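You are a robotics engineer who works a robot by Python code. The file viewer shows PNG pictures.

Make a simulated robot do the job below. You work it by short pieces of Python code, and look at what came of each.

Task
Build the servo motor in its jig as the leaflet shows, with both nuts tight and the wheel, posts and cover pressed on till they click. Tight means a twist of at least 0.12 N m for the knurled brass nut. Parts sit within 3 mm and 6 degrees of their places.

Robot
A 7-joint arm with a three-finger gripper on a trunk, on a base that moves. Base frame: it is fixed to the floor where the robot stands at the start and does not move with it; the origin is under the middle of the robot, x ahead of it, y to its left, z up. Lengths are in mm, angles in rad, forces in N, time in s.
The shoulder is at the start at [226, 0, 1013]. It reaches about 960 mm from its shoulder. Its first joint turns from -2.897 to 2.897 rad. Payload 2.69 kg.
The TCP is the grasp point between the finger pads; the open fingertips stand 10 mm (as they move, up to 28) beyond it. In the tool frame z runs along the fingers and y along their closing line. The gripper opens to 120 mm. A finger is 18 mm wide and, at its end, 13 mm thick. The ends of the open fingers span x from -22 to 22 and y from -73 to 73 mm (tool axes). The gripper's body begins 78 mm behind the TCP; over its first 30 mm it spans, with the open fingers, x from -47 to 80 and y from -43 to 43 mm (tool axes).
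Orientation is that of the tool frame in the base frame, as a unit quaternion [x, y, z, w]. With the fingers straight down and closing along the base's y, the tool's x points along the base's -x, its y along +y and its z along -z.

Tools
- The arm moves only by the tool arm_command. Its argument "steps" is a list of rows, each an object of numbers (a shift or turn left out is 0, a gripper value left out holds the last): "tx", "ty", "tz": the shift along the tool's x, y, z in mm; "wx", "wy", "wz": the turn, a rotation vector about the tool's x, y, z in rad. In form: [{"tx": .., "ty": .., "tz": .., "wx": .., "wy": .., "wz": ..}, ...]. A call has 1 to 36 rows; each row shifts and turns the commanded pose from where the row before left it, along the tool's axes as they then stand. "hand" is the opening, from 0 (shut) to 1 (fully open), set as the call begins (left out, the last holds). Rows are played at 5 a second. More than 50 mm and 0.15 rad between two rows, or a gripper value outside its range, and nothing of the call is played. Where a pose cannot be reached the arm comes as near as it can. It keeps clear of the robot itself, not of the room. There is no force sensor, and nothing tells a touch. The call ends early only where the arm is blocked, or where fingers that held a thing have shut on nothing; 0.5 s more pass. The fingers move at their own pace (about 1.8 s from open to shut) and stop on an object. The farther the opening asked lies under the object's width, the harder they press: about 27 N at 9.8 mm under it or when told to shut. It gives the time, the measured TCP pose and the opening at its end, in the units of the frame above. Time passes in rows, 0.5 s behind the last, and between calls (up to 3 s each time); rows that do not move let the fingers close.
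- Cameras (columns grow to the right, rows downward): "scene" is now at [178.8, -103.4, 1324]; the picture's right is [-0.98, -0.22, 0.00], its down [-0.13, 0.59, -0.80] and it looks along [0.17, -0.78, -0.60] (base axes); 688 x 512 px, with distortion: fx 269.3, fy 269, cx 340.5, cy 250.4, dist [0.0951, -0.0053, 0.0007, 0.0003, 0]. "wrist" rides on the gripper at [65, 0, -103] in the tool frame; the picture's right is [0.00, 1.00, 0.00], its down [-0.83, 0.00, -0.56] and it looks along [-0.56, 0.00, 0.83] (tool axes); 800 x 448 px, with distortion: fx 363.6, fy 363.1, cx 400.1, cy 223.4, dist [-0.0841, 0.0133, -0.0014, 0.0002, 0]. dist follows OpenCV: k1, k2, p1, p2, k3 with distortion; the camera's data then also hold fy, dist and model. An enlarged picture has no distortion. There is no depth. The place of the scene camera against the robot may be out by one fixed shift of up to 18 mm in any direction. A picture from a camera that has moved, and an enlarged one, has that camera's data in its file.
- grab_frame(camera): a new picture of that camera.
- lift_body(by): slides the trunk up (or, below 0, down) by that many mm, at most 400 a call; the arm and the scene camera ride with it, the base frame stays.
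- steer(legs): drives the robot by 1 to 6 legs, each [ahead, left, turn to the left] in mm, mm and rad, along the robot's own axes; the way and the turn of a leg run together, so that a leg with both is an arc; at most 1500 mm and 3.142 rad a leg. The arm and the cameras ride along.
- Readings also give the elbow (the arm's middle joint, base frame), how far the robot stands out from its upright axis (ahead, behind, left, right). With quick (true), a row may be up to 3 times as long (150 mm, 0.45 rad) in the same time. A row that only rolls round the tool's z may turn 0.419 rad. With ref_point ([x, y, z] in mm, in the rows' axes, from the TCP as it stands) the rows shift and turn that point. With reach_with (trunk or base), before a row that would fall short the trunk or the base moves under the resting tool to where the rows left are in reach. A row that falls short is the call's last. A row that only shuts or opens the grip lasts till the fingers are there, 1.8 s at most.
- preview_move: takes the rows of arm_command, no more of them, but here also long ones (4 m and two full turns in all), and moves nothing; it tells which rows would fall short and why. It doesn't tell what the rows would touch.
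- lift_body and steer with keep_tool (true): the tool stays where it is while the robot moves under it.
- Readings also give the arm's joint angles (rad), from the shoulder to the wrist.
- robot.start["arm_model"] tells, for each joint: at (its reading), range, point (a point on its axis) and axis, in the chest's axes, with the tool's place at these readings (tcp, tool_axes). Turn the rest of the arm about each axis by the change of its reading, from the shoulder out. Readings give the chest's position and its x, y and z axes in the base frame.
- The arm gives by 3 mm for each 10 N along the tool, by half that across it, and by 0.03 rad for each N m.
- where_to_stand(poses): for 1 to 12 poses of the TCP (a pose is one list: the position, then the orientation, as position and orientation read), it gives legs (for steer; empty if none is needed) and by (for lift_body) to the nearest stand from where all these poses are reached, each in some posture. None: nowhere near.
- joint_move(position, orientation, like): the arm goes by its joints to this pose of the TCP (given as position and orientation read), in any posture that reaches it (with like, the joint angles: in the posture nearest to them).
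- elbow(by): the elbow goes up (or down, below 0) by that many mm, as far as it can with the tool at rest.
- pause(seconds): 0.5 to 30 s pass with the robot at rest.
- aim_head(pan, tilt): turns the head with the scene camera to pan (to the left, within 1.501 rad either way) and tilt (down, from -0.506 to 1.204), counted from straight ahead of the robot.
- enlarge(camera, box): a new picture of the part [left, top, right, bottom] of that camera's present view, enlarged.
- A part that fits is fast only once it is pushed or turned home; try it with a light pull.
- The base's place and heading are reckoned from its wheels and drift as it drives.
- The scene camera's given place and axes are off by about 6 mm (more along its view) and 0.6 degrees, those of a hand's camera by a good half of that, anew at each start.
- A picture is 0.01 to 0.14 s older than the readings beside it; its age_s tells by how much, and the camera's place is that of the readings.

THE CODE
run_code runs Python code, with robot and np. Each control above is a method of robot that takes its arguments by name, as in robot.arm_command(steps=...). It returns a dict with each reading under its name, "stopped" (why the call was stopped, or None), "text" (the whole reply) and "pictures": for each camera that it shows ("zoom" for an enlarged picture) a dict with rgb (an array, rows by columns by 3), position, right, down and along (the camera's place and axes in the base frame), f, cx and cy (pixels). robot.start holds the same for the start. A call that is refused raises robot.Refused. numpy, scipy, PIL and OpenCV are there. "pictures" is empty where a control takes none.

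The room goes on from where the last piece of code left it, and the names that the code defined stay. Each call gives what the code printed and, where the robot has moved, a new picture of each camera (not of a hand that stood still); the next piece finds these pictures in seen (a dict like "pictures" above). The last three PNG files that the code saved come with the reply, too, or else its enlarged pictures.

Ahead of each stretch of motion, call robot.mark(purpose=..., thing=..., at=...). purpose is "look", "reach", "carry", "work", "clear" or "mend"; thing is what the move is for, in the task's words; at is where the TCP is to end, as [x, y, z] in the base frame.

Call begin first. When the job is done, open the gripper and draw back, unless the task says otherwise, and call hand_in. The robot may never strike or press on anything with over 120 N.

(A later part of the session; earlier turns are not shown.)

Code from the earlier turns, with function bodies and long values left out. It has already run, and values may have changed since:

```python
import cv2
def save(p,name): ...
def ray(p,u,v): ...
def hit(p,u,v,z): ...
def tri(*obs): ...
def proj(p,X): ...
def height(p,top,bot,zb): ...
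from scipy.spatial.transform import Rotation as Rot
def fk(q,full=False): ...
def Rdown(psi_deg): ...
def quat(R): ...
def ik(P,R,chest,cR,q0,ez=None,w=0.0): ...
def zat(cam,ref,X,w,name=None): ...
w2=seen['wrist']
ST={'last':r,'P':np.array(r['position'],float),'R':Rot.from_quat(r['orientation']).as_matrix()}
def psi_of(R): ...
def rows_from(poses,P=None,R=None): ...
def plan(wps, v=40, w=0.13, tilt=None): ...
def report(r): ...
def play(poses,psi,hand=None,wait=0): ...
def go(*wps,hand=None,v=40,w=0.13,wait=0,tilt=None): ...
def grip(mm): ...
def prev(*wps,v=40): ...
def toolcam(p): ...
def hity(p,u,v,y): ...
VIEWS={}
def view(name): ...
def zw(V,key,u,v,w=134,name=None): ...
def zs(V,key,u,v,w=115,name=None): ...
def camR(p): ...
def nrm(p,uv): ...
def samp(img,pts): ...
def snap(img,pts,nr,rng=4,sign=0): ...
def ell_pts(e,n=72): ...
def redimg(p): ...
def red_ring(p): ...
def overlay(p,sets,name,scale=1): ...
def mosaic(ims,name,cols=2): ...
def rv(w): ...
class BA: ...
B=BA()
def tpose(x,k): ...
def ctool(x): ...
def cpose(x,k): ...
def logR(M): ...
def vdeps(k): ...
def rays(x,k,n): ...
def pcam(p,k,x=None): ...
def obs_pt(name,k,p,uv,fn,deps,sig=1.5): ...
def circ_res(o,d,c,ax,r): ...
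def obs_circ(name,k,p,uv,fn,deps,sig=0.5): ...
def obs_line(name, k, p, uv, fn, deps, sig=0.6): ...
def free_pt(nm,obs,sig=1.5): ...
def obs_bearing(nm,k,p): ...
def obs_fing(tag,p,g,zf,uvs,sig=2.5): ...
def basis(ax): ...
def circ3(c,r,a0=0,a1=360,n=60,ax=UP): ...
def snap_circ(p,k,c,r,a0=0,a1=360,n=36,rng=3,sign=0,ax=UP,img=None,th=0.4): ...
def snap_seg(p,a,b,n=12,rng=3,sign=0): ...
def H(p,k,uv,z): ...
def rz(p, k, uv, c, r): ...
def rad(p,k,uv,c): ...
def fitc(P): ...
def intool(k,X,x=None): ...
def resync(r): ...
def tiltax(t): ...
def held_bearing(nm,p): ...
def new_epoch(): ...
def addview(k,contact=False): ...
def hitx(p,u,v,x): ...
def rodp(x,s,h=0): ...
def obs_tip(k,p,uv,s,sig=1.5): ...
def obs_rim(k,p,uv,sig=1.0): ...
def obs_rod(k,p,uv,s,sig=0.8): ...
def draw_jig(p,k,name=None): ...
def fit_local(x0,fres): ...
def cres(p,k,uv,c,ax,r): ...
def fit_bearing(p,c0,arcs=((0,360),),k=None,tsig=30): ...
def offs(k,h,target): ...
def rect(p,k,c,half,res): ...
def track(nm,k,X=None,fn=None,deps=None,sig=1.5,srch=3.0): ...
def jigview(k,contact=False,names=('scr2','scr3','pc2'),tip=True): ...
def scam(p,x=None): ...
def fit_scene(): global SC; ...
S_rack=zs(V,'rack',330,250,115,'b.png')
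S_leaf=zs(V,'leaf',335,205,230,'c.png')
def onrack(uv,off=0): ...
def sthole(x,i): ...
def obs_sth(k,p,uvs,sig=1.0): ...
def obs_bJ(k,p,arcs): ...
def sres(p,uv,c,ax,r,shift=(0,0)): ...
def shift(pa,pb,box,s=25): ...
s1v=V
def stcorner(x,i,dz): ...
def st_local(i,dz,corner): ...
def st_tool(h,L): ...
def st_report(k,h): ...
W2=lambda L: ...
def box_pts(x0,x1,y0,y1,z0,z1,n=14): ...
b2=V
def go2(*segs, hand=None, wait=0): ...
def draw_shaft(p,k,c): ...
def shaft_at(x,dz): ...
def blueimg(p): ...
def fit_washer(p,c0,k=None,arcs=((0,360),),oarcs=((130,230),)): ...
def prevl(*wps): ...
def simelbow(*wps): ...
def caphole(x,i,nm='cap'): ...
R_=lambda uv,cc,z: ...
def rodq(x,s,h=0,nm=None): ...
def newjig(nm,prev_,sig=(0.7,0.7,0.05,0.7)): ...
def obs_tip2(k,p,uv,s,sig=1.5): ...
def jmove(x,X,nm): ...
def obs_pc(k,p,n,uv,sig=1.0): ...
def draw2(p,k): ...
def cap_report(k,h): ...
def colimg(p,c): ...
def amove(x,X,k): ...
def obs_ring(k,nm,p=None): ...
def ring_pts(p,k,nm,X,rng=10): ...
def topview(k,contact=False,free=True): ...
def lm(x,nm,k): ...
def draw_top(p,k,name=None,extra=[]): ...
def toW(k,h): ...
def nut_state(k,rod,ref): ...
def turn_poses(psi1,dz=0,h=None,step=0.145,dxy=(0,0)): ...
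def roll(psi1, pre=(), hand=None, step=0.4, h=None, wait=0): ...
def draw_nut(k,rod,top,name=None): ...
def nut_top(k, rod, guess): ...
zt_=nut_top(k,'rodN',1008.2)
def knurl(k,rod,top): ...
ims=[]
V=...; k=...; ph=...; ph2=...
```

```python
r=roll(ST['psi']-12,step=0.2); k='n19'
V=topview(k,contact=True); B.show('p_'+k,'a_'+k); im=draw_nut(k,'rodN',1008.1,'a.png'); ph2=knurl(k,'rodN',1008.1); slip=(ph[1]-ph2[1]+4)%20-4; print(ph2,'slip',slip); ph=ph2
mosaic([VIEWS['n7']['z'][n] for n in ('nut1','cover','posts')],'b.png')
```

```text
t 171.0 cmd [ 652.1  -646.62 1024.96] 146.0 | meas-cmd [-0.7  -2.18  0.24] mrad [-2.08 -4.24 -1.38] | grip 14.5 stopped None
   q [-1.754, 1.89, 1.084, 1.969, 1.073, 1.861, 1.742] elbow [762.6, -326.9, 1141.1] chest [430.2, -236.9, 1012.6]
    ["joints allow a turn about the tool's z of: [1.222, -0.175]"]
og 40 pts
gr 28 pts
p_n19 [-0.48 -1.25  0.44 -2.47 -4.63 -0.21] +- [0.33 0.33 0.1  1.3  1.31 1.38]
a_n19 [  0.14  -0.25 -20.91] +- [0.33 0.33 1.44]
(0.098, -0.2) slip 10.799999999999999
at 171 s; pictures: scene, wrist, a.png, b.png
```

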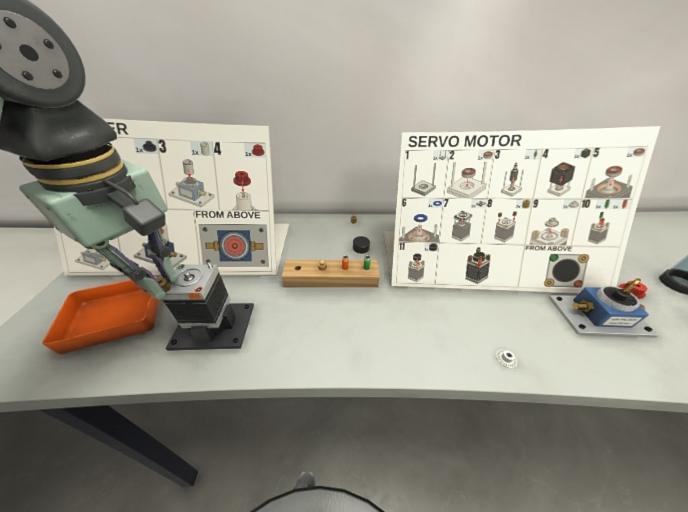

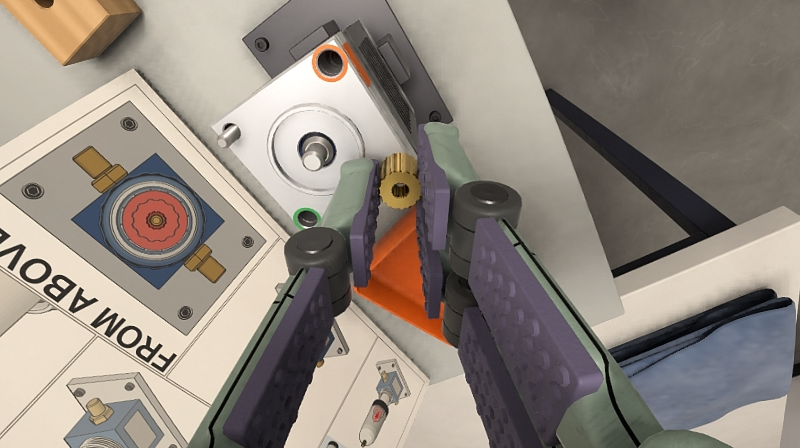

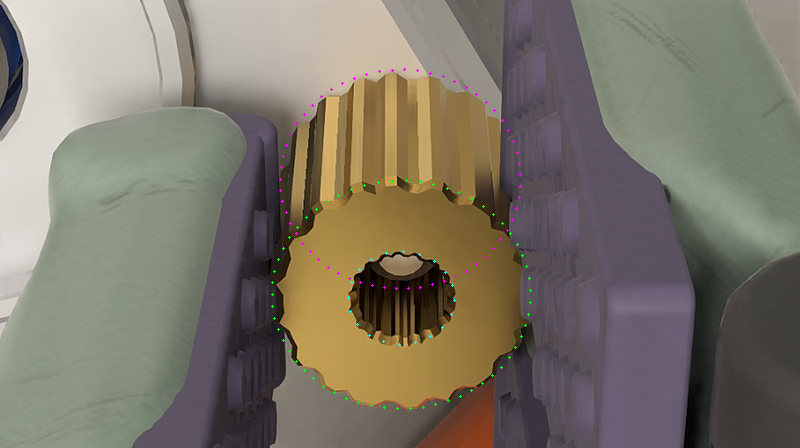

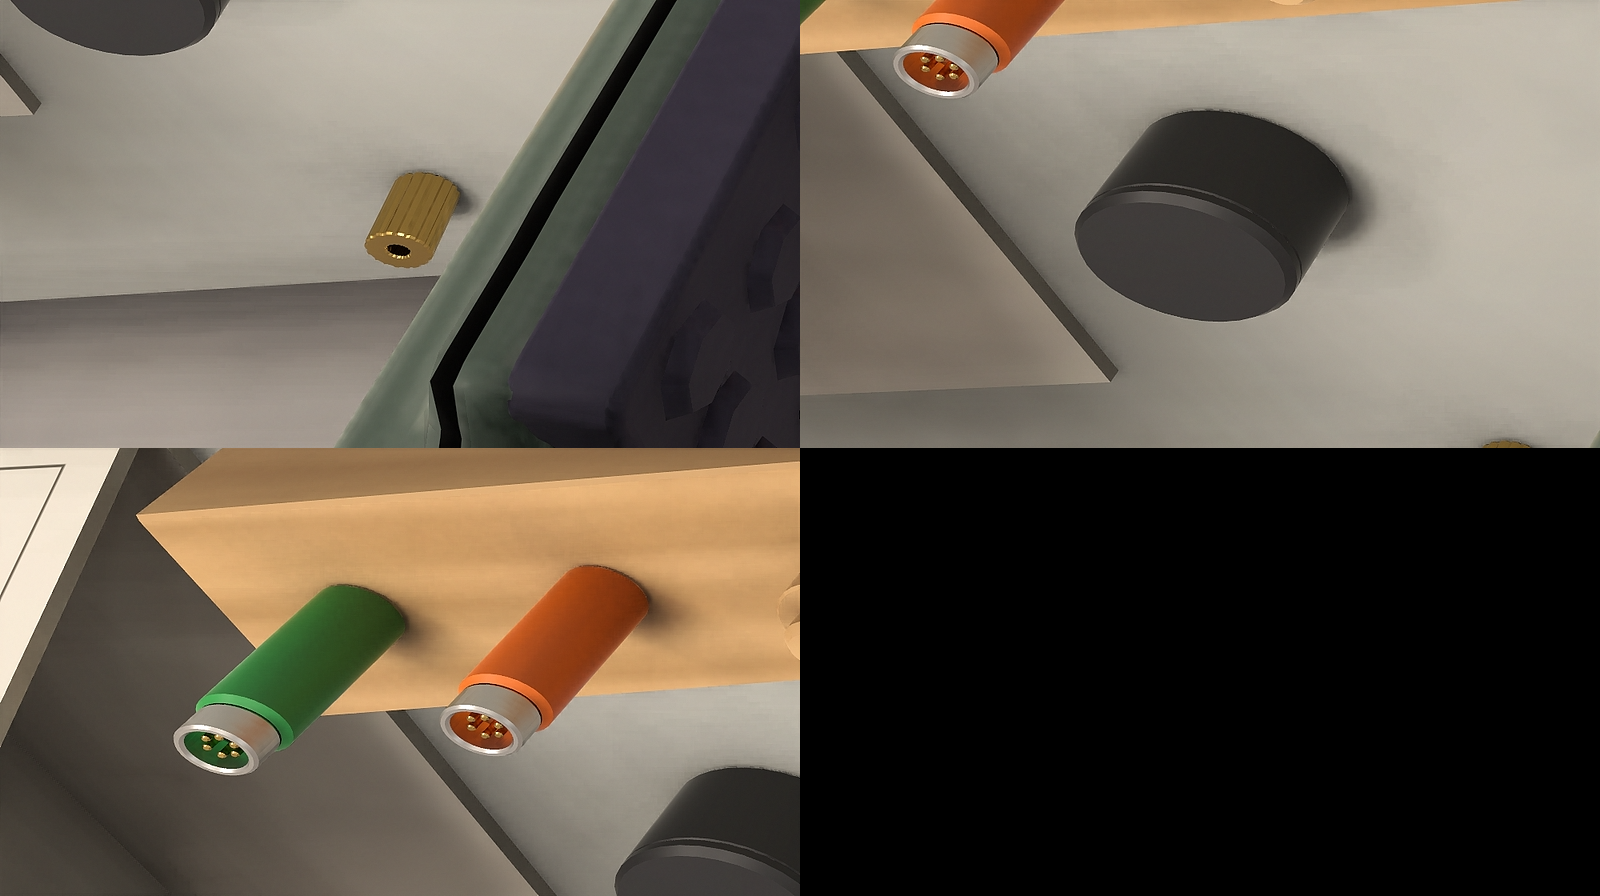

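```python
robot.mark(purpose="clear", thing="first brass nut", at=[652,-646.6,1055])
r=grip(24)
k='n20'; V=topview(k); B.show('p_'+k,'a_'+k); draw_nut(k,'rodN',1008.1,'a.png'); print(knurl(k,'rodN',1008.1))
n7=VIEWS['n7']
n1_,e=tri((pcam(n7['z']['nut1'],'n7'),398,250),(scam(S_rack),483,62)); print(n1_,e,H(n7['z']['nut1'],'n7',(398,250),878))
print('table edge',H(n7['z']['nut1'],'n7',(0,301),862),H(n7['z']['nut1'],'n7',(435,275),862),[H(b2['w'],'b2',uv,862) for uv in [(253,0),(236,215)]])
q=pcam(n7['z']['posts'],'n7'); o,d1=ray(q,139,0); _,d2=ray(q,0,298); n=np.cross(d1,d2)
os_,ds=ray(scam(S_leaf),540,41); print('leaflet top corner',os_+ds*((o-os_)@n)/(ds@n))
print('green',tri((q,216,298),(pcam(s1v['z']['green'],'s1'),246,288)),'cover',tri((pcam(n7['z']['cover'],'n7'),381,261),(scam(S_rack),528,206)))
w2c=dict(w2); w2c['position']=w2['position']+camR(w2)@B.x['cam'][:3]; Rr=camR(w2)@rv(B.x['cam'][3:]); w2c.update(right=Rr[:,0],down=Rr[:,1],along=Rr[:,2])
print('baseboard foot',[hit(w2c,*uv,0) for uv in [(400,259),(500,257.5)]])
o,d=ray(w2c,500,268.5); print([o+d*(z-o[2])/d[2] for z in (60,70,80)])
save(cv2.resize(w2['rgb'][235:295,440:560],None,fx=6,fy=6,interpolation=cv2.INTER_CUBIC),'b.png')
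```

```text
t 172.3 cmd [ 652.1  -646.62 1024.96] 146.0 | meas-cmd [-1.1  -0.48 -1.16] mrad [ 4.83 -2.17  0.53] | grip 23.7 stopped None
   q [-1.756, 1.899, 1.096, 1.969, 1.068, 1.854, 1.747] elbow [762.3, -323.5, 1143.9] chest [429.8, -238.0, 1012.5]
    ["joints allow a turn about the tool's z of: [1.222, -0.175]"]
og 40 pts
gr 13 pts
p_n20 [-0.55 -0.31 -0.97  4.27 -3.44  0.91] +- [0.3  0.3  0.09 1.19 1.21 1.26]
a_n20 [  0.07  -0.18 -18.64] +- [0.3  0.3  1.31]
(0.071, -1.2)
[ 348.29 -984.59  879.36] [1.2326602445039223, 1.2326602445040171] [ 347.72 -984.47  878.  ]
table edge [  211.38 -1018.07   862.  ] [  331.54 -1023.46   862.  ] [array([  417.3 , -1029.42,   862.  ]), array([  499.  , -1031.87,   862.  ])]
leaflet top corner [ 275.48 -897.14 1128.68]
green (array([ 339.13, -770.98,  927.24]), [0.9716443150599532, 0.9716443150601367]) cover (array([ 338.75, -873.74,  884.86]), [0.7154035003216511, 0.7154035003213748])
baseboard foot [array([  -15.99, -1015.92,     0.  ]), array([  372.55, -1029.63,     0.  ])]
[array([  359.19, -1033.67,    60.  ]), array([  355.95, -1024.93,    70.  ]), array([  352.7 , -1016.19,    80.  ])]
at 172 s; pictures: scene, wrist, a.png, b.png
```

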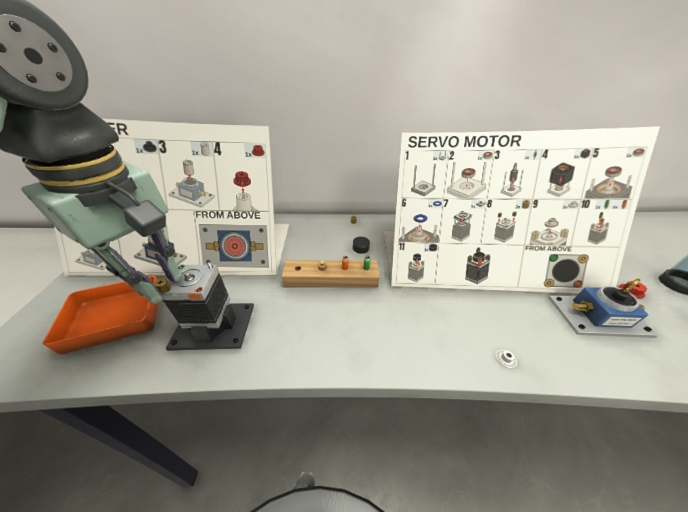

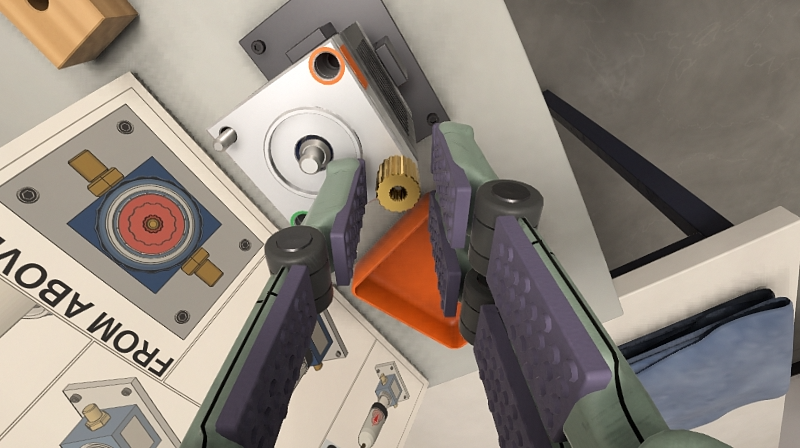

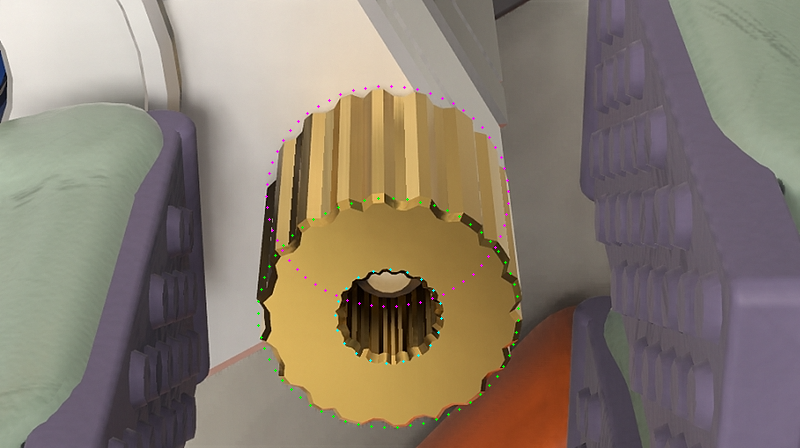

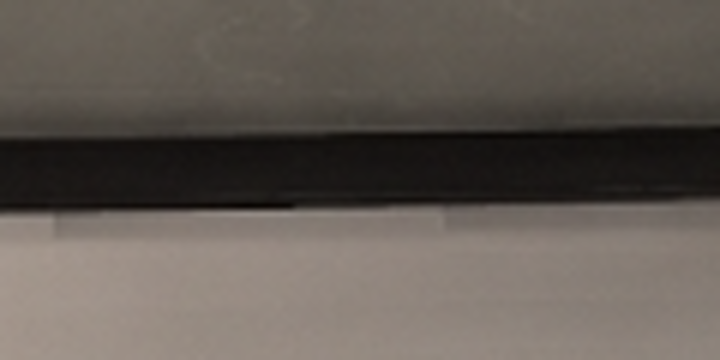

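```python
n1_=np.array([348.0,-984.5,878])
robot.mark(purpose="reach", thing="second brass nut", at=[348,-983.5,893])
P=ST['P']; tl=np.array([-0.07,0.001,0]); Rn=Rot.from_rotvec(tl).as_matrix()@Rdown(357)
T=n1_-Rn@[0,0.6,38]-[-0.5,-0.3,-1.2]
TILT=tl
W_=[[P[0],P[1],1040,147],[625,-660,1060,175],[480,-755,1052,280],[385,-860,1010,332],[352,-960,955,354],[*T,357]]
poses,psi=plan(W_,40,0.14); print(len(poses),robot.preview_move(steps=rows_from(poses))['text'])
r=play(poses,psi,hand=29/120,wait=1)
V=view('m1'); m1=V; addview('m1'); B.solve(['p_m1']); p=zw(V,'nut',400,150,134); q=pcam(p,'m1')
overlay(p,[proj(q,circ3(n1_,7.8)),proj(q,circ3([*n1_[:2],862],8)),proj(q,circ3(n1_,3.2,n=20))],'a.png'); zs(V,'hand',350,160,230,'b.png')
```

```text
29 every row is in reach
t 178.5 cmd [ 348.57 -980.94  917.06] 357.0 | meas-cmd [ 0.43 -0.26 -1.26] mrad [ 3.95 -1.12  4.36] | grip 28.4 stopped None
   q [-0.501, 1.871, 1.653, 1.112, 1.307, 1.581, -2.18] elbow [540.8, -661.5, 1116.1] chest [429.8, -237.8, 1012.8]
    ["joints allow a turn about the tool's z of: [5.061, -0.873]"]
at 179 s; pictures: scene, wrist, a.png, b.png
```

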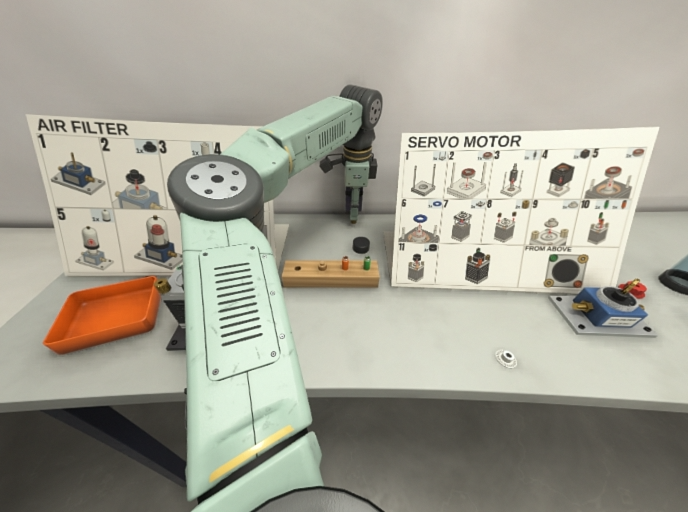

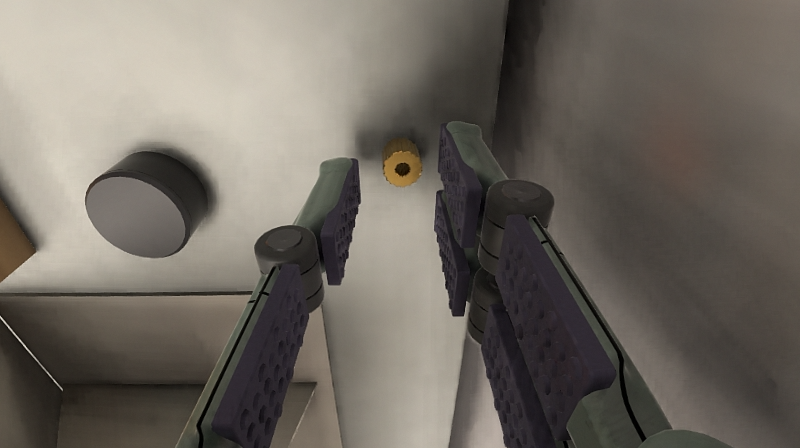

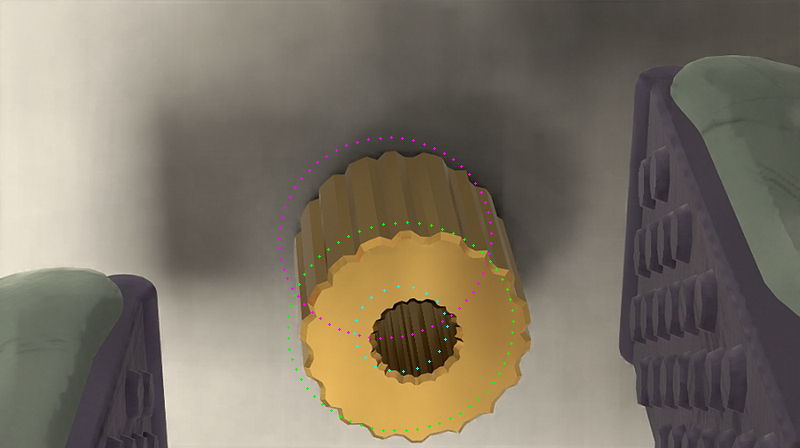

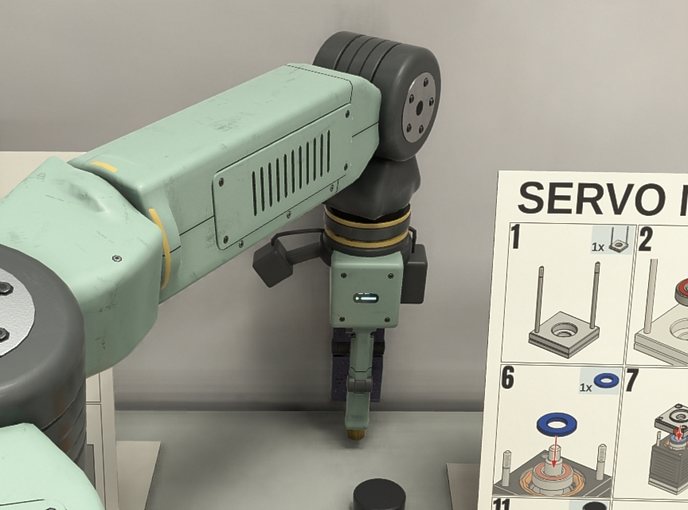

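```python
zw(V,'cover',146,204,220)
X=H(p,'m1',(416,341),878); print(X,rad(p,'m1',(301,335),X),rad(p,'m1',(531,337),X),rz(p,'m1',(395,152),X,8))
d=intool('m1',X)-[0,0.8,15.0]; print(d); T=ST['P']+ST['R']@d
r=go([*T,357],v=10)
r=grip(9.5)
V=view('m2'); p=zw(V,'nut',400,182,134); q=pcam(p,None); hn=np.array([0,0.6,15.0])
overlay(p,[proj(q,circ3(hn,7.8)),proj(q,circ3(hn+[0,0,16],8)),proj(q,circ3(hn,3.2,n=20))],'a.png')
```

```text
[ 347.04 -985.53  878.  ] -7.92 7.7 [862.57, 819.77]
[-1.26  1.1  22.98]
t 179.8 cmd [ 347.23 -983.58  894.22] 357.0 | meas-cmd [ 2.07 -1.52 -0.72] mrad [ 1.9  -3.14  2.43] | grip 28.4 stopped None
   q [-0.503, 1.845, 1.67, 1.126, 1.325, 1.548, -2.187] elbow [544.9, -663.7, 1106.9] chest [429.8, -237.9, 1012.7]
    ["joints allow a turn about the tool's z of: [5.061, -0.873]"]
t 180.5 cmd [ 347.23 -983.58  894.22] 357.0 | meas-cmd [ 2.17 -1.42 -0.62] mrad [ 1.9  -3.14  2.43] | grip 14.4 stopped None
   q [-0.503, 1.845, 1.67, 1.126, 1.325, 1.548, -2.187] elbow [544.9, -663.7, 1106.9] chest [429.8, -237.9, 1012.7]
    ["joints allow a turn about the tool's z of: [5.061, -0.873]"]
at 181 s; pictures: scene, wrist, a.png
```

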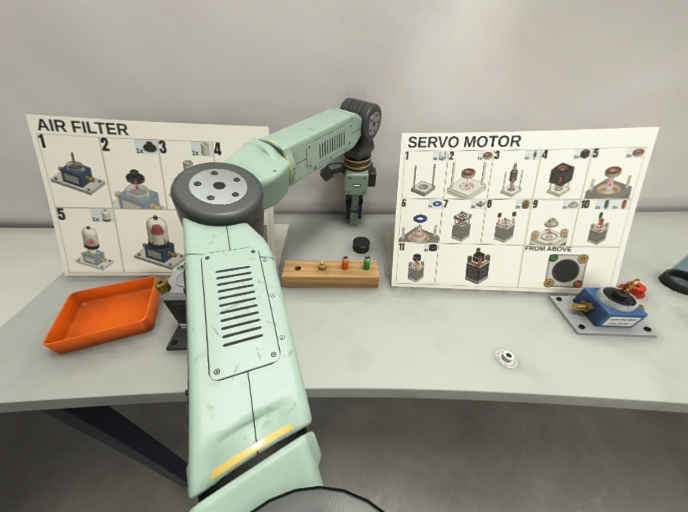

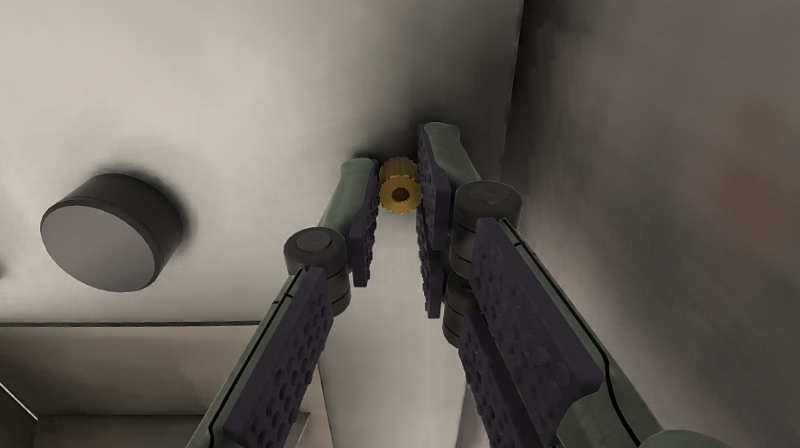

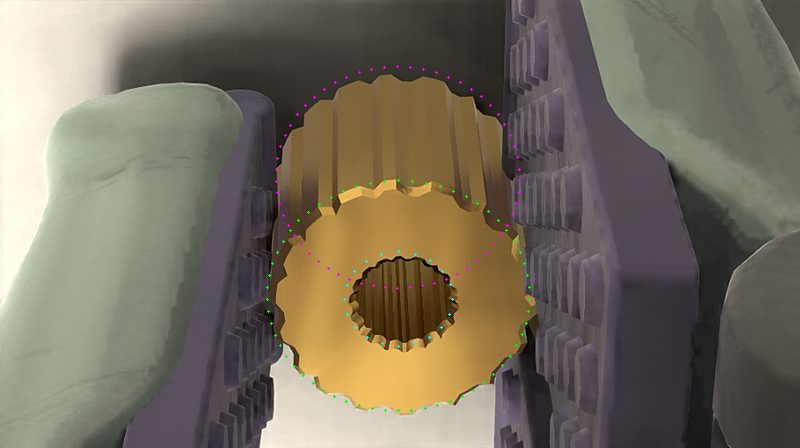

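```python
RF=lm(B.x,'rodF','n20'); print(RF)
robot.mark(purpose="carry", thing="second brass nut", at=[float(RF[0]),float(RF[1]),1026])
TILT=np.array([-0.001,0.003,0]); P=ST['P']; T=RF-Rdown(405)@(hn+[-0.3,0,16])+[0,0,6]-[-0.4,-0.2,-0.7]
keepT=TILT; TILT=tl; ps1,_=plan([[P[0],P[1]+1,P[2]+9,357]],5); TILT=keepT
keep=dict(ST); ST['P'],ST['R']=ps1[-1]; ps2,psi=plan([[352,-965,945,359],[395,-860,1005,372],[500,-760,1050,390],[590,-698,1056,403],[*T,405]],28); ST.update(keep)
r=play(ps1+ps2,psi,wait=1)
AM_={'m':np.array([0.05,-0.2,-18.])}
def topview(k,contact=False):
    V=view(k); addview(k,contact); B.solve(['p_'+k]); B.par('a_'+k,AM_['m'],[0.4,0.4,8])
    for nm in ('og','gr'): obs_ring(k,nm)
    B.solve(['p_'+k,'a_'+k]); return V
V=topview('m3'); m3=V; B.show('p_m3','a_m3')
p=zw(V,'nut',400,182,134); q=pcam(p,None); im1=overlay(p,[proj(q,circ3(hn,7.8)),proj(q,circ3(hn+[0,0,16],8)),proj(q,circ3(hn,3.2,n=20))],None)
im2=draw_top(zw(V,'top',400,100,320),'m3'); mosaic([im1,im2],'a.png',1)
draw_top(zs(V,'hand',200,262,115),'m3','b.png',[circ3(toW('m3',hn+[0,0,16]),8,n=30)])
print(offs('m3',hn+[0,0,16],lm(B.x,'rodF','m3')))
```

```text
[ 603.62 -689.82 1001.96]
t 185.2 cmd [ 603.81 -688.98 1039.66] 405.0 | meas-cmd [-2.31  0.38 -2.26] mrad [ 2.08 -0.39 -3.97] | grip 14.4 stopped None
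   q [-1.597, 1.957, 1.115, 1.915, 1.033, 1.829, -2.887] elbow [751.6, -378.2, 1160.5] chest [429.8, -238.0, 1012.1]
    ["joints allow a turn about the tool's z of: [5.934, 0.0]"]
og 39 pts
gr 40 pts
p_m3 [-1.7   0.42 -3.17  1.49 -0.6  -3.14] +- [0.3  0.3  0.06 1.22 1.22 1.26]
a_m3 [  0.28  -0.56 -20.51] +- [0.3  0.3  1.33]
[ 1.33 -1.19 -3.53]
at 185 s; pictures: scene, wrist, a.png, b.png
```

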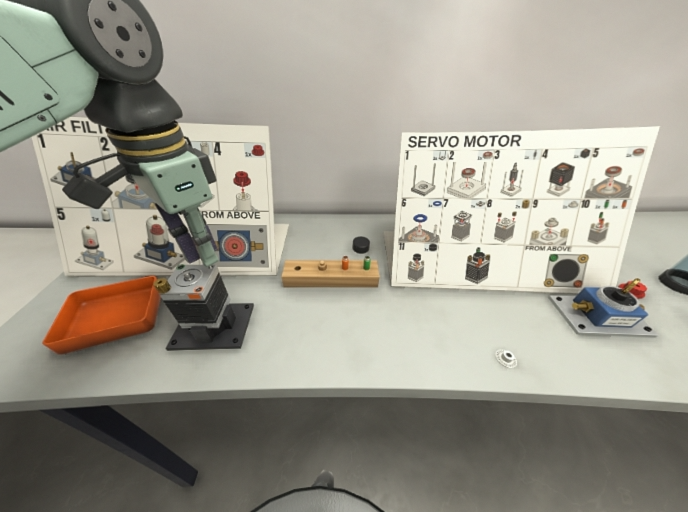

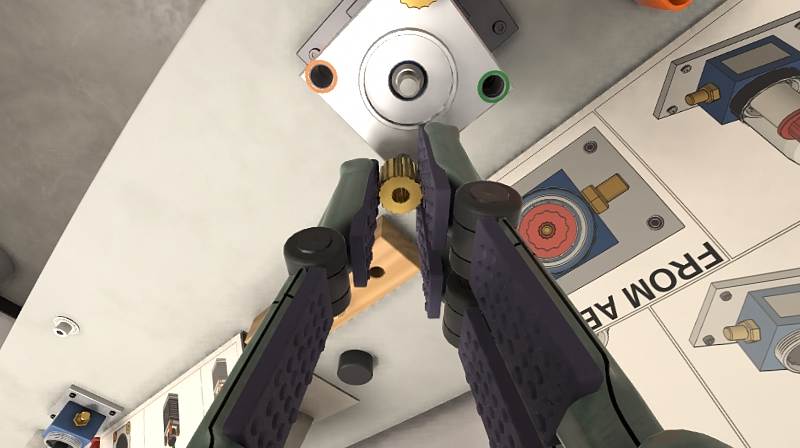

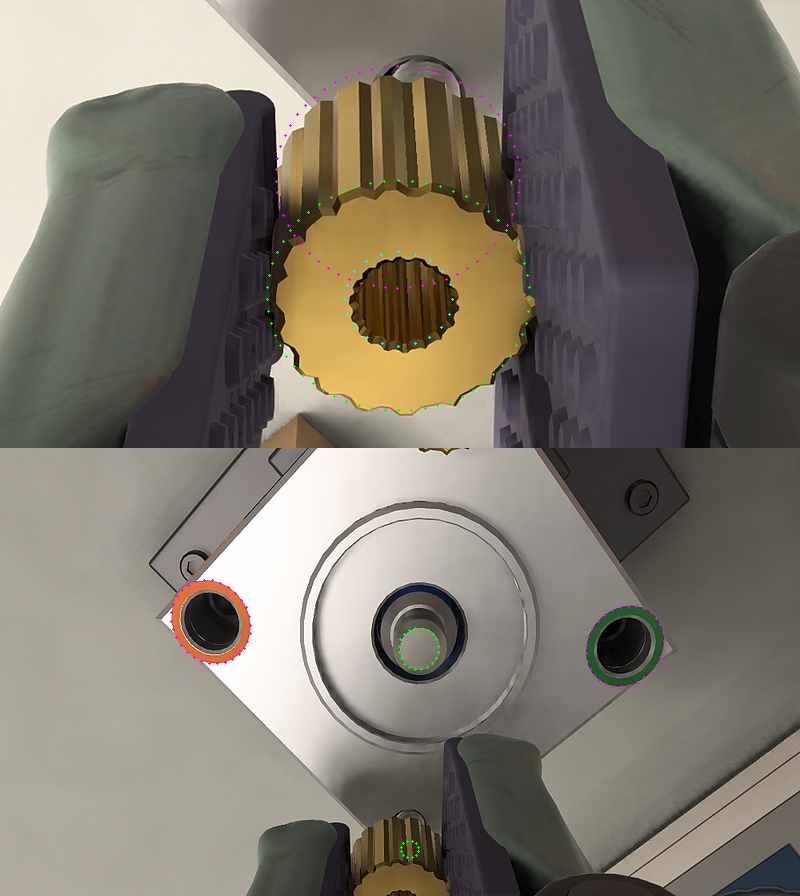

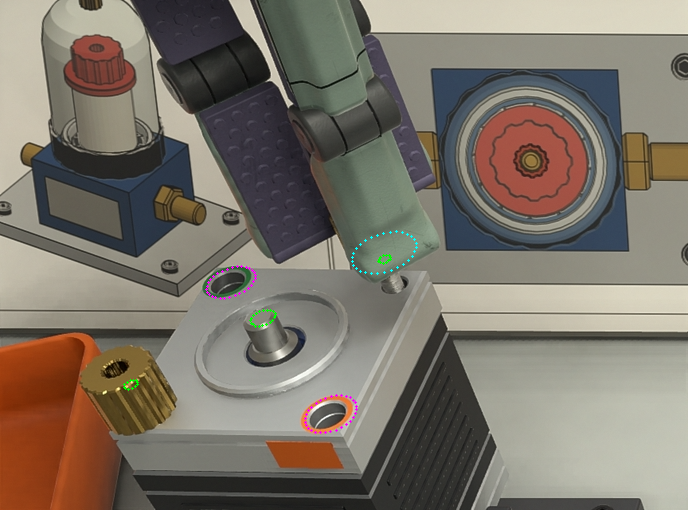

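```python
hn=np.array([-0.35,0.7,15.0])
P=ST['P']+[1.4,-0.8,0]
r=go([P[0],P[1],P[2]-1.5,405],[P[0],P[1],P[2]-7.5,405],v=2.5,wait=1)
V=topview('m4',contact=True); g,im1=nut_state('m4','rodF',None); ims=[im1]; B.show('p_m4')
if 4.5<g<7.5:
    d=offs('m4',hn+[0,0,16],lm(B.x,'rodF','m4'))
    r=go([P[0]+0.6*d[0],P[1]+0.6*d[1],ST['P'][2]-(g-4.0)-2.0,405],v=2,wait=1)
    V=topview('m5',contact=True); g,im2=nut_state('m5','rodF',None); ims.append(im2); B.show('p_m5')
mosaic(ims,'a.png',1); zs(V,'hand',200,270,115,'b.png')
```

```text
t 186.5 cmd [ 605.21 -689.78 1032.16] 405.0 | meas-cmd [-0.81 -0.32 -1.06] mrad [-0.54  0.69 -3.97] | grip 14.4 stopped None
   q [-1.599, 1.95, 1.126, 1.918, 1.045, 1.822, -2.88] elbow [753.9, -376.2, 1161.5] chest [429.7, -237.8, 1012.2]
    ["joints allow a turn about the tool's z of: [5.934, 0.0]"]
og 39 pts
gr 40 pts
m4 rod-nut [-1.38  0.46] gap to cap (no slip) 8.51 z lag -0.55
p_m4 [-0.42  0.23 -0.55 -0.27  1.49 -3.13] +- [0.33 0.33 0.06 1.33 1.33 1.39]
at 187 s; pictures: scene, wrist, a.png, b.png
```

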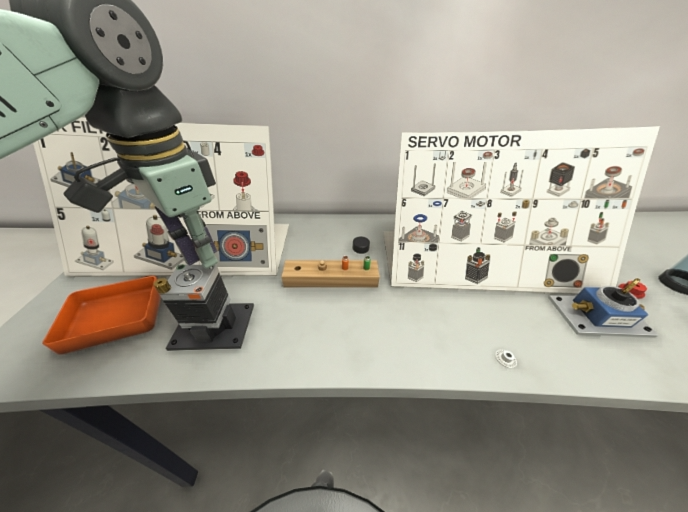

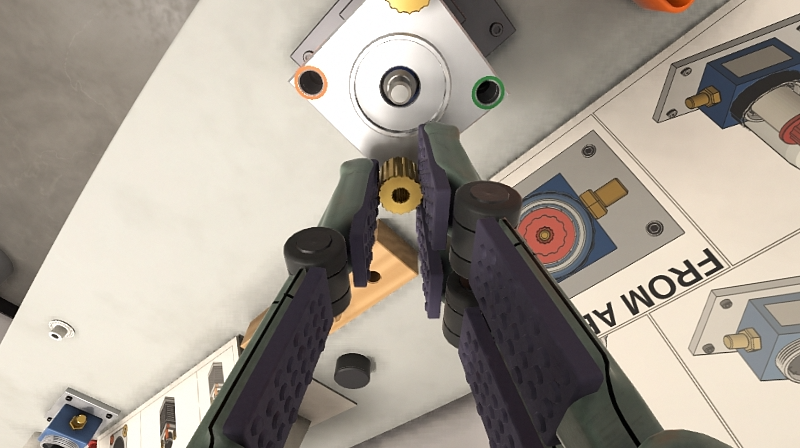

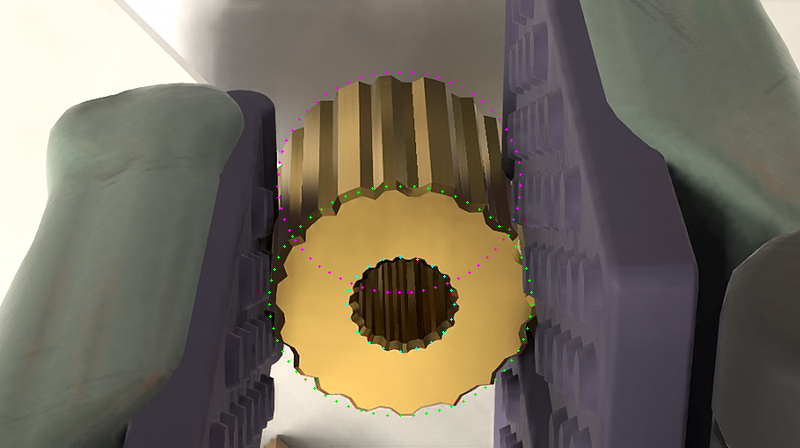

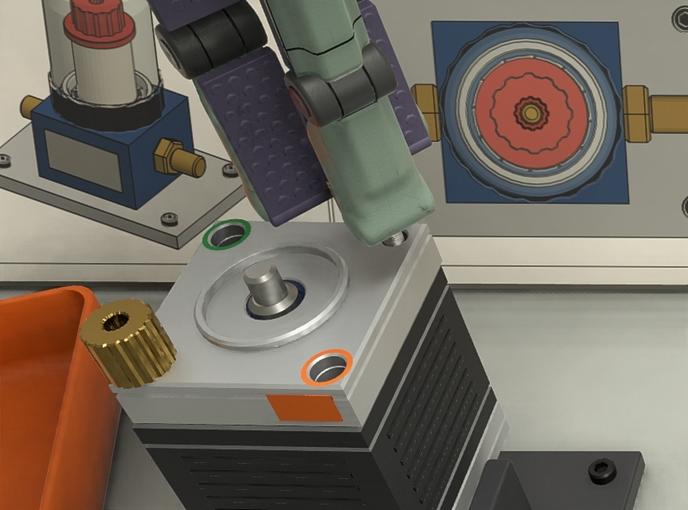

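```python
P=ST['P']+[-1.0,0.35,0]
r=go([P[0],P[1],P[2]-0.3,405],[P[0],P[1],P[2]-2.8,405],v=1.5,wait=1)
V=topview('m5',contact=True); g,im1=nut_state('m5','rodF',None); ims=[im1]; B.show('p_m5')
if 4.3<g<6.8:
    d=offs('m5',hn+[0,0,16],lm(B.x,'rodF','m5'))
    r=go([P[0]+0.6*d[0],P[1]+0.6*d[1],ST['P'][2]-(g-4.0)-2.0,405],v=2,wait=1)
    V=topview('m6',contact=True); g,im2=nut_state('m6','rodF',None); ims.append(im2); B.show('p_m6')
mosaic(ims,'a.png',1); zs(V,'hand',200,270,115,'b.png')
```

```text
t 187.6 cmd [ 604.21 -689.43 1029.36] 405.0 | meas-cmd [-0.11 -0.07 -1.06] mrad [-0.54  0.69 -3.97] | grip 14.4 stopped None
   q [-1.599, 1.946, 1.131, 1.927, 1.049, 1.815, -2.885] elbow [750.8, -378.7, 1157.4] chest [429.8, -237.9, 1012.1]
    ["joints allow a turn about the tool's z of: [5.934, 0.0]"]
og 39 pts
gr 40 pts
m5 rod-nut [-0.3   0.33] gap to cap (no slip) 4.8 z lag -1.46
p_m5 [-0.56 -0.09 -1.46  0.12 -0.28 -3.69] +- [0.33 0.33 0.06 1.32 1.33 1.39]
t 188.5 cmd [ 604.03 -689.24 1026.55] 405.0 | meas-cmd [-0.63 -0.56  0.45] mrad [ 0.23 -1.15 -3.97] | grip 14.4 stopped None
   q [-1.597, 1.946, 1.134, 1.929, 1.051, 1.813, -2.887] elbow [750.8, -378.7, 1157.4] chest [429.9, -237.7, 1012.2]
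    ["joints allow a turn about the tool's z of: [5.934, 0.0]"]
og 39 pts
gr 40 pts
m6 rod-nut [0.06 0.07] gap to cap (no slip) 3.66 z lag 0.2
p_m6 [-0.66 -0.13  0.2   1.56 -0.92 -3.62] +- [0.33 0.33 0.06 1.32 1.33 1.39]
at 189 s; pictures: scene, wrist, a.png, b.png
```

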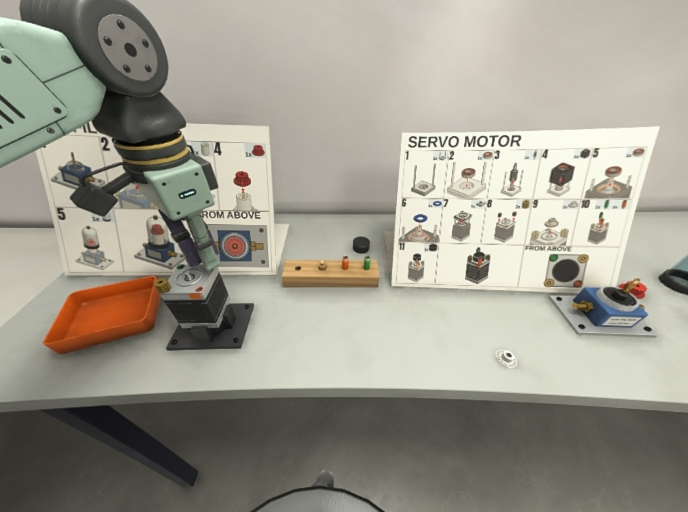

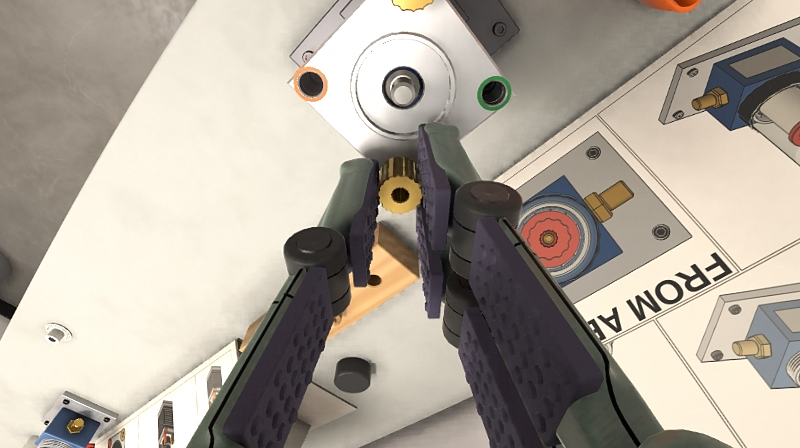

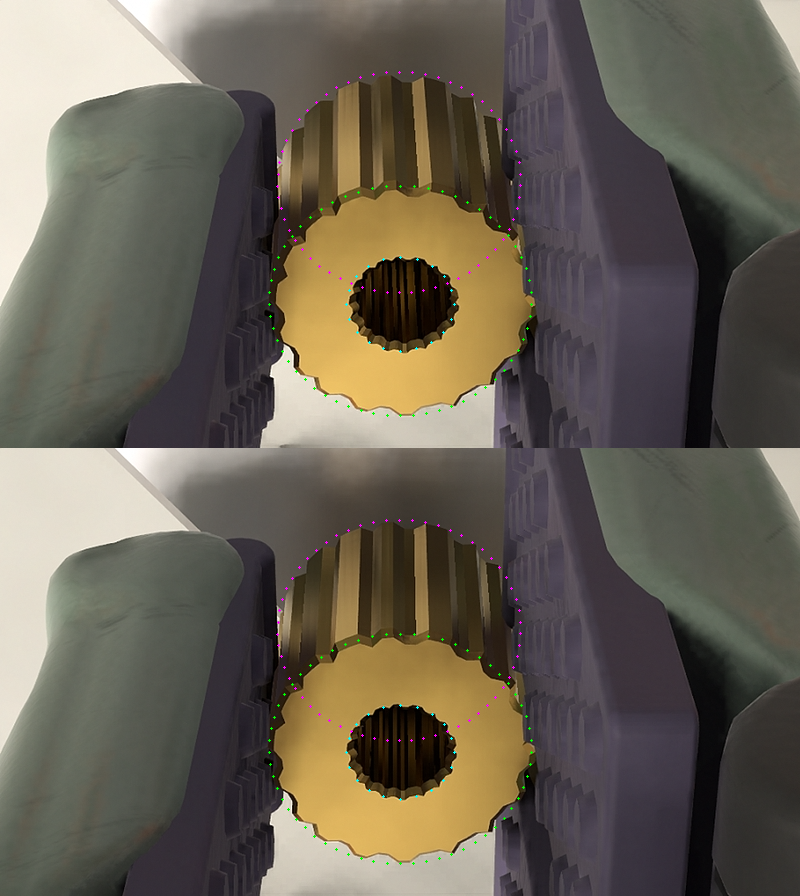

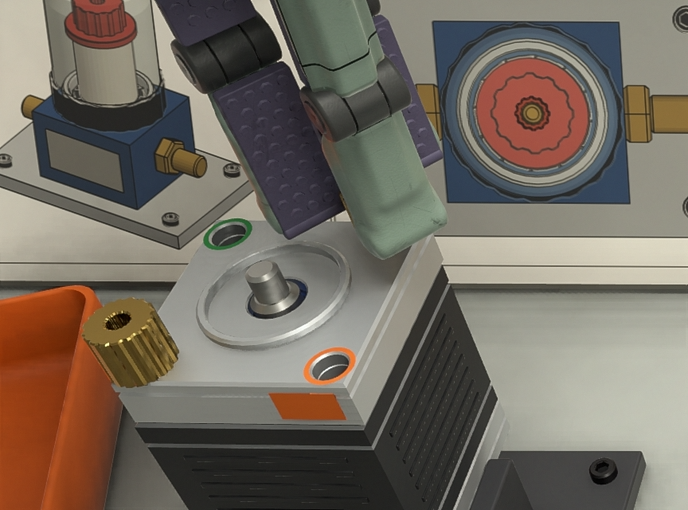

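```python
robot.mark(purpose="work", thing="second brass nut", at=ST['P'].tolist())
print(knurl('m6','rodF',1011.8))
r=roll(205,pre=[[0,0,-0.6]],step=0.25)
k='m7'; V=topview(k,contact=True); B.show('p_'+k,'a_'+k); z7=nut_top(k,'rodF',1011.5); ims=[draw_nut(k,'rodF',z7)]; print(knurl(k,'rodF',z7))
C=ST['P']+ST['R']@[hn[0],hn[1],0]; print(C)
mosaic(ims,'a.png',1); zs(V,'hand',200,270,115,'b.png')
```

```text
(0.085, -3.6)
t 192.1 cmd [ 604.26 -690.76 1025.95] 205 | meas-cmd [ 0.44 -0.84  0.75] mrad [-1.82  0.47  1.23] | grip 14.4 stopped None
   q [-1.574, 1.904, 1.11, 1.927, 1.079, 1.854, 0.576] elbow [757.2, -385.6, 1142.6] chest [430.3, -236.8, 1011.5]
    ["joints allow a turn about the tool's z of: [2.443, -0.175]"]
og hidden
gr hidden
p_m7 [-0.35 -0.23  0.93 -2.07 -0.72  1.11] +- [0.57 0.57 0.57 1.4  1.4  1.41]
a_m7 [  0.05  -0.2  -18.  ] +- [0.4 0.4 8. ]
m7 nut top 1012.05 gap 3.95 in tool [-0.27  1.18 14.83]
(0.092, -7.6)
[ 604.28 -689.98 1025.95]
at 192 s; pictures: scene, wrist, a.png, b.png
```

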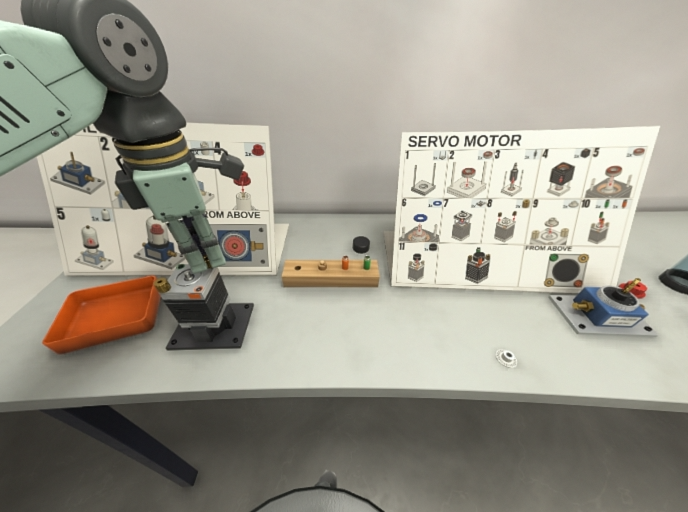

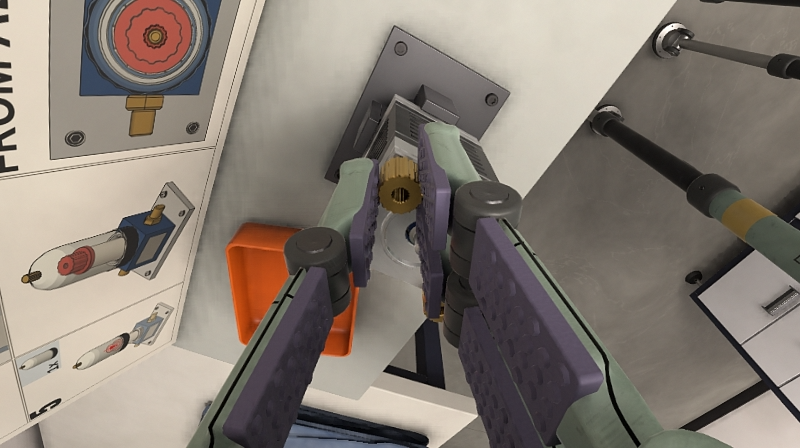

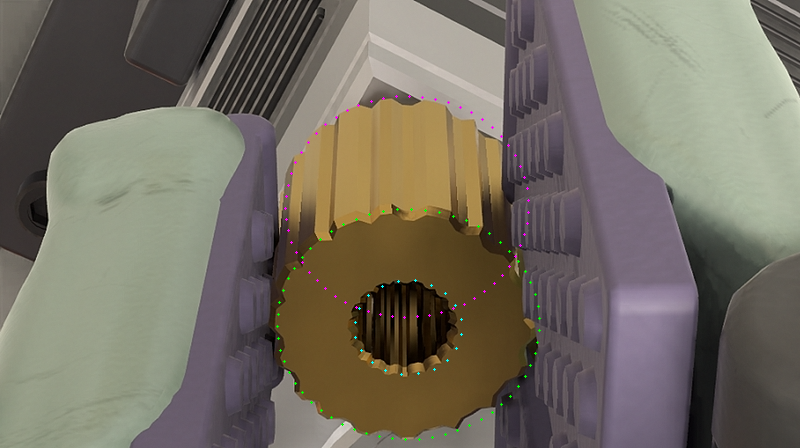

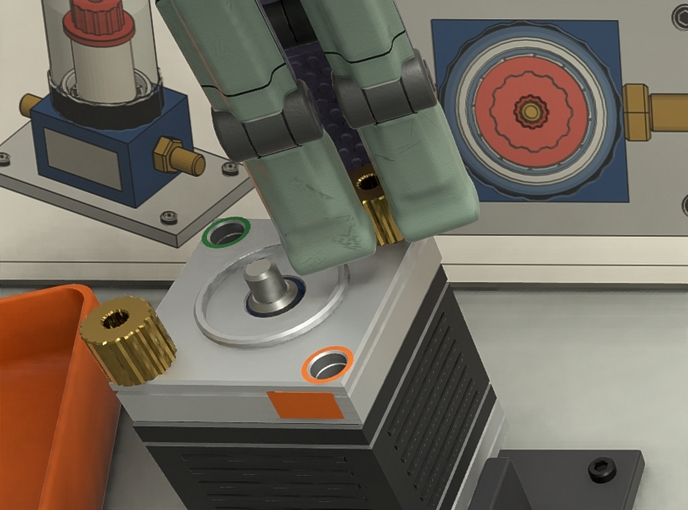

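```python
hn=np.array([0,0.7,15.0]); C=ST['P']+ST['R']@[hn[0],hn[1],0]; Ct=np.array([604.2,-689.95,1031.2]); ims=[]
for i,(k,gs) in enumerate((('m8',1010.9),('m9',1010.2))):
    r=roll(400,pre=[[0,0,1.5],[0,0,0.7],list(Ct-C-[0,0,2.2])] if i==0 else [[0,0,0],[0,0,0],[0,0,0.5]],hand=22)
    r=roll(72,pre=[[0,0,-0.5],[0,0,0],[0,0,0],[0,0,0]],hand=9.5,step=0.36)
    V=topview(k,contact=True); B.show('p_'+k,'a_'+k); zt_=nut_top(k,'rodF',gs); ims.append(draw_nut(k,'rodF',zt_))
    if r['stopped'] or abs(zt_-gs)>0.6: break
mosaic(ims,'a.png',1); zs(V,'hand',200,270,115,'b.png')
```

```text
t 195.1 cmd [ 603.75 -689.41 1031.2 ] 400 | meas-cmd [-1.25 -0.89 -0.3 ] mrad [-0.19 -5.56  6.77] | grip 22.1 stopped None
   q [-1.599, 1.958, 1.131, 1.927, 1.044, 1.812, -2.808] elbow [754.4, -375.3, 1164.3] chest [430.0, -235.4, 1013.4]
    ["joints allow a turn about the tool's z of: [5.76, 0.0]"]
t 200.6 cmd [ 603.53 -689.73 1030.7 ] 72 | meas-cmd [-0.83 -0.87 -1.4 ] mrad [ 2.62 -1.82  0.36] | grip 13.4 stopped None
   q [-1.543, 1.854, 1.073, 1.923, 1.108, 1.913, 2.869] elbow [761.6, -395.6, 1130.6] chest [429.4, -238.0, 1014.2]
    ["joints allow a turn about the tool's z of: [0.175, -0.524]"]
og 38 pts
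gr 40 pts
p_m8 [-0.37 -0.52 -1.47  2.78 -2.63 -0.32] +- [0.33 0.33 0.07 1.33 1.32 1.39]
a_m8 [-0.07 -0.32 -7.89] +- [0.33 0.33 1.44]
m8 nut top 1011.05 gap 2.95 in tool [ 0.18  0.53 18.18]
t 205.7 cmd [ 603.75 -689.41 1031.2 ] 400 | meas-cmd [-0.05  0.01  0.4 ] mrad [-0.19 -5.56  4.2 ] | grip 22.4 stopped None
   q [-1.595, 1.944, 1.124, 1.925, 1.052, 1.824, -2.808] elbow [753.4, -373.2, 1158.9] chest [429.4, -237.9, 1013.8]
    ["joints allow a turn about the tool's z of: [5.76, 0.0]"]
t 210.8 cmd [ 603.53 -689.73 1030.7 ] 72 | meas-cmd [-0.33 -0.87 -0.9 ] mrad [ 0.26  1.41 -4.05] | grip 14.6 stopped None
   q [-1.545, 1.854, 1.072, 1.922, 1.107, 1.911, 2.875] elbow [761.4, -393.6, 1127.5] chest [430.4, -236.2, 1013.4]
    ["joints allow a turn about the tool's z of: [0.175, -0.524]"]
og 38 pts
gr 40 pts
p_m9 [ 0.34 -0.38 -1.15 -0.04  1.08 -3.92] +- [0.33 0.33 0.07 1.33 1.32 1.39]
a_m9 [ 0.04 -0.54  3.56] +- [0.33 0.33 1.45]
m9 nut top 1010.2 gap 2.1 in tool [-0.46  0.45 19.36]
at 211 s; pictures: scene, wrist, a.png, b.png
```

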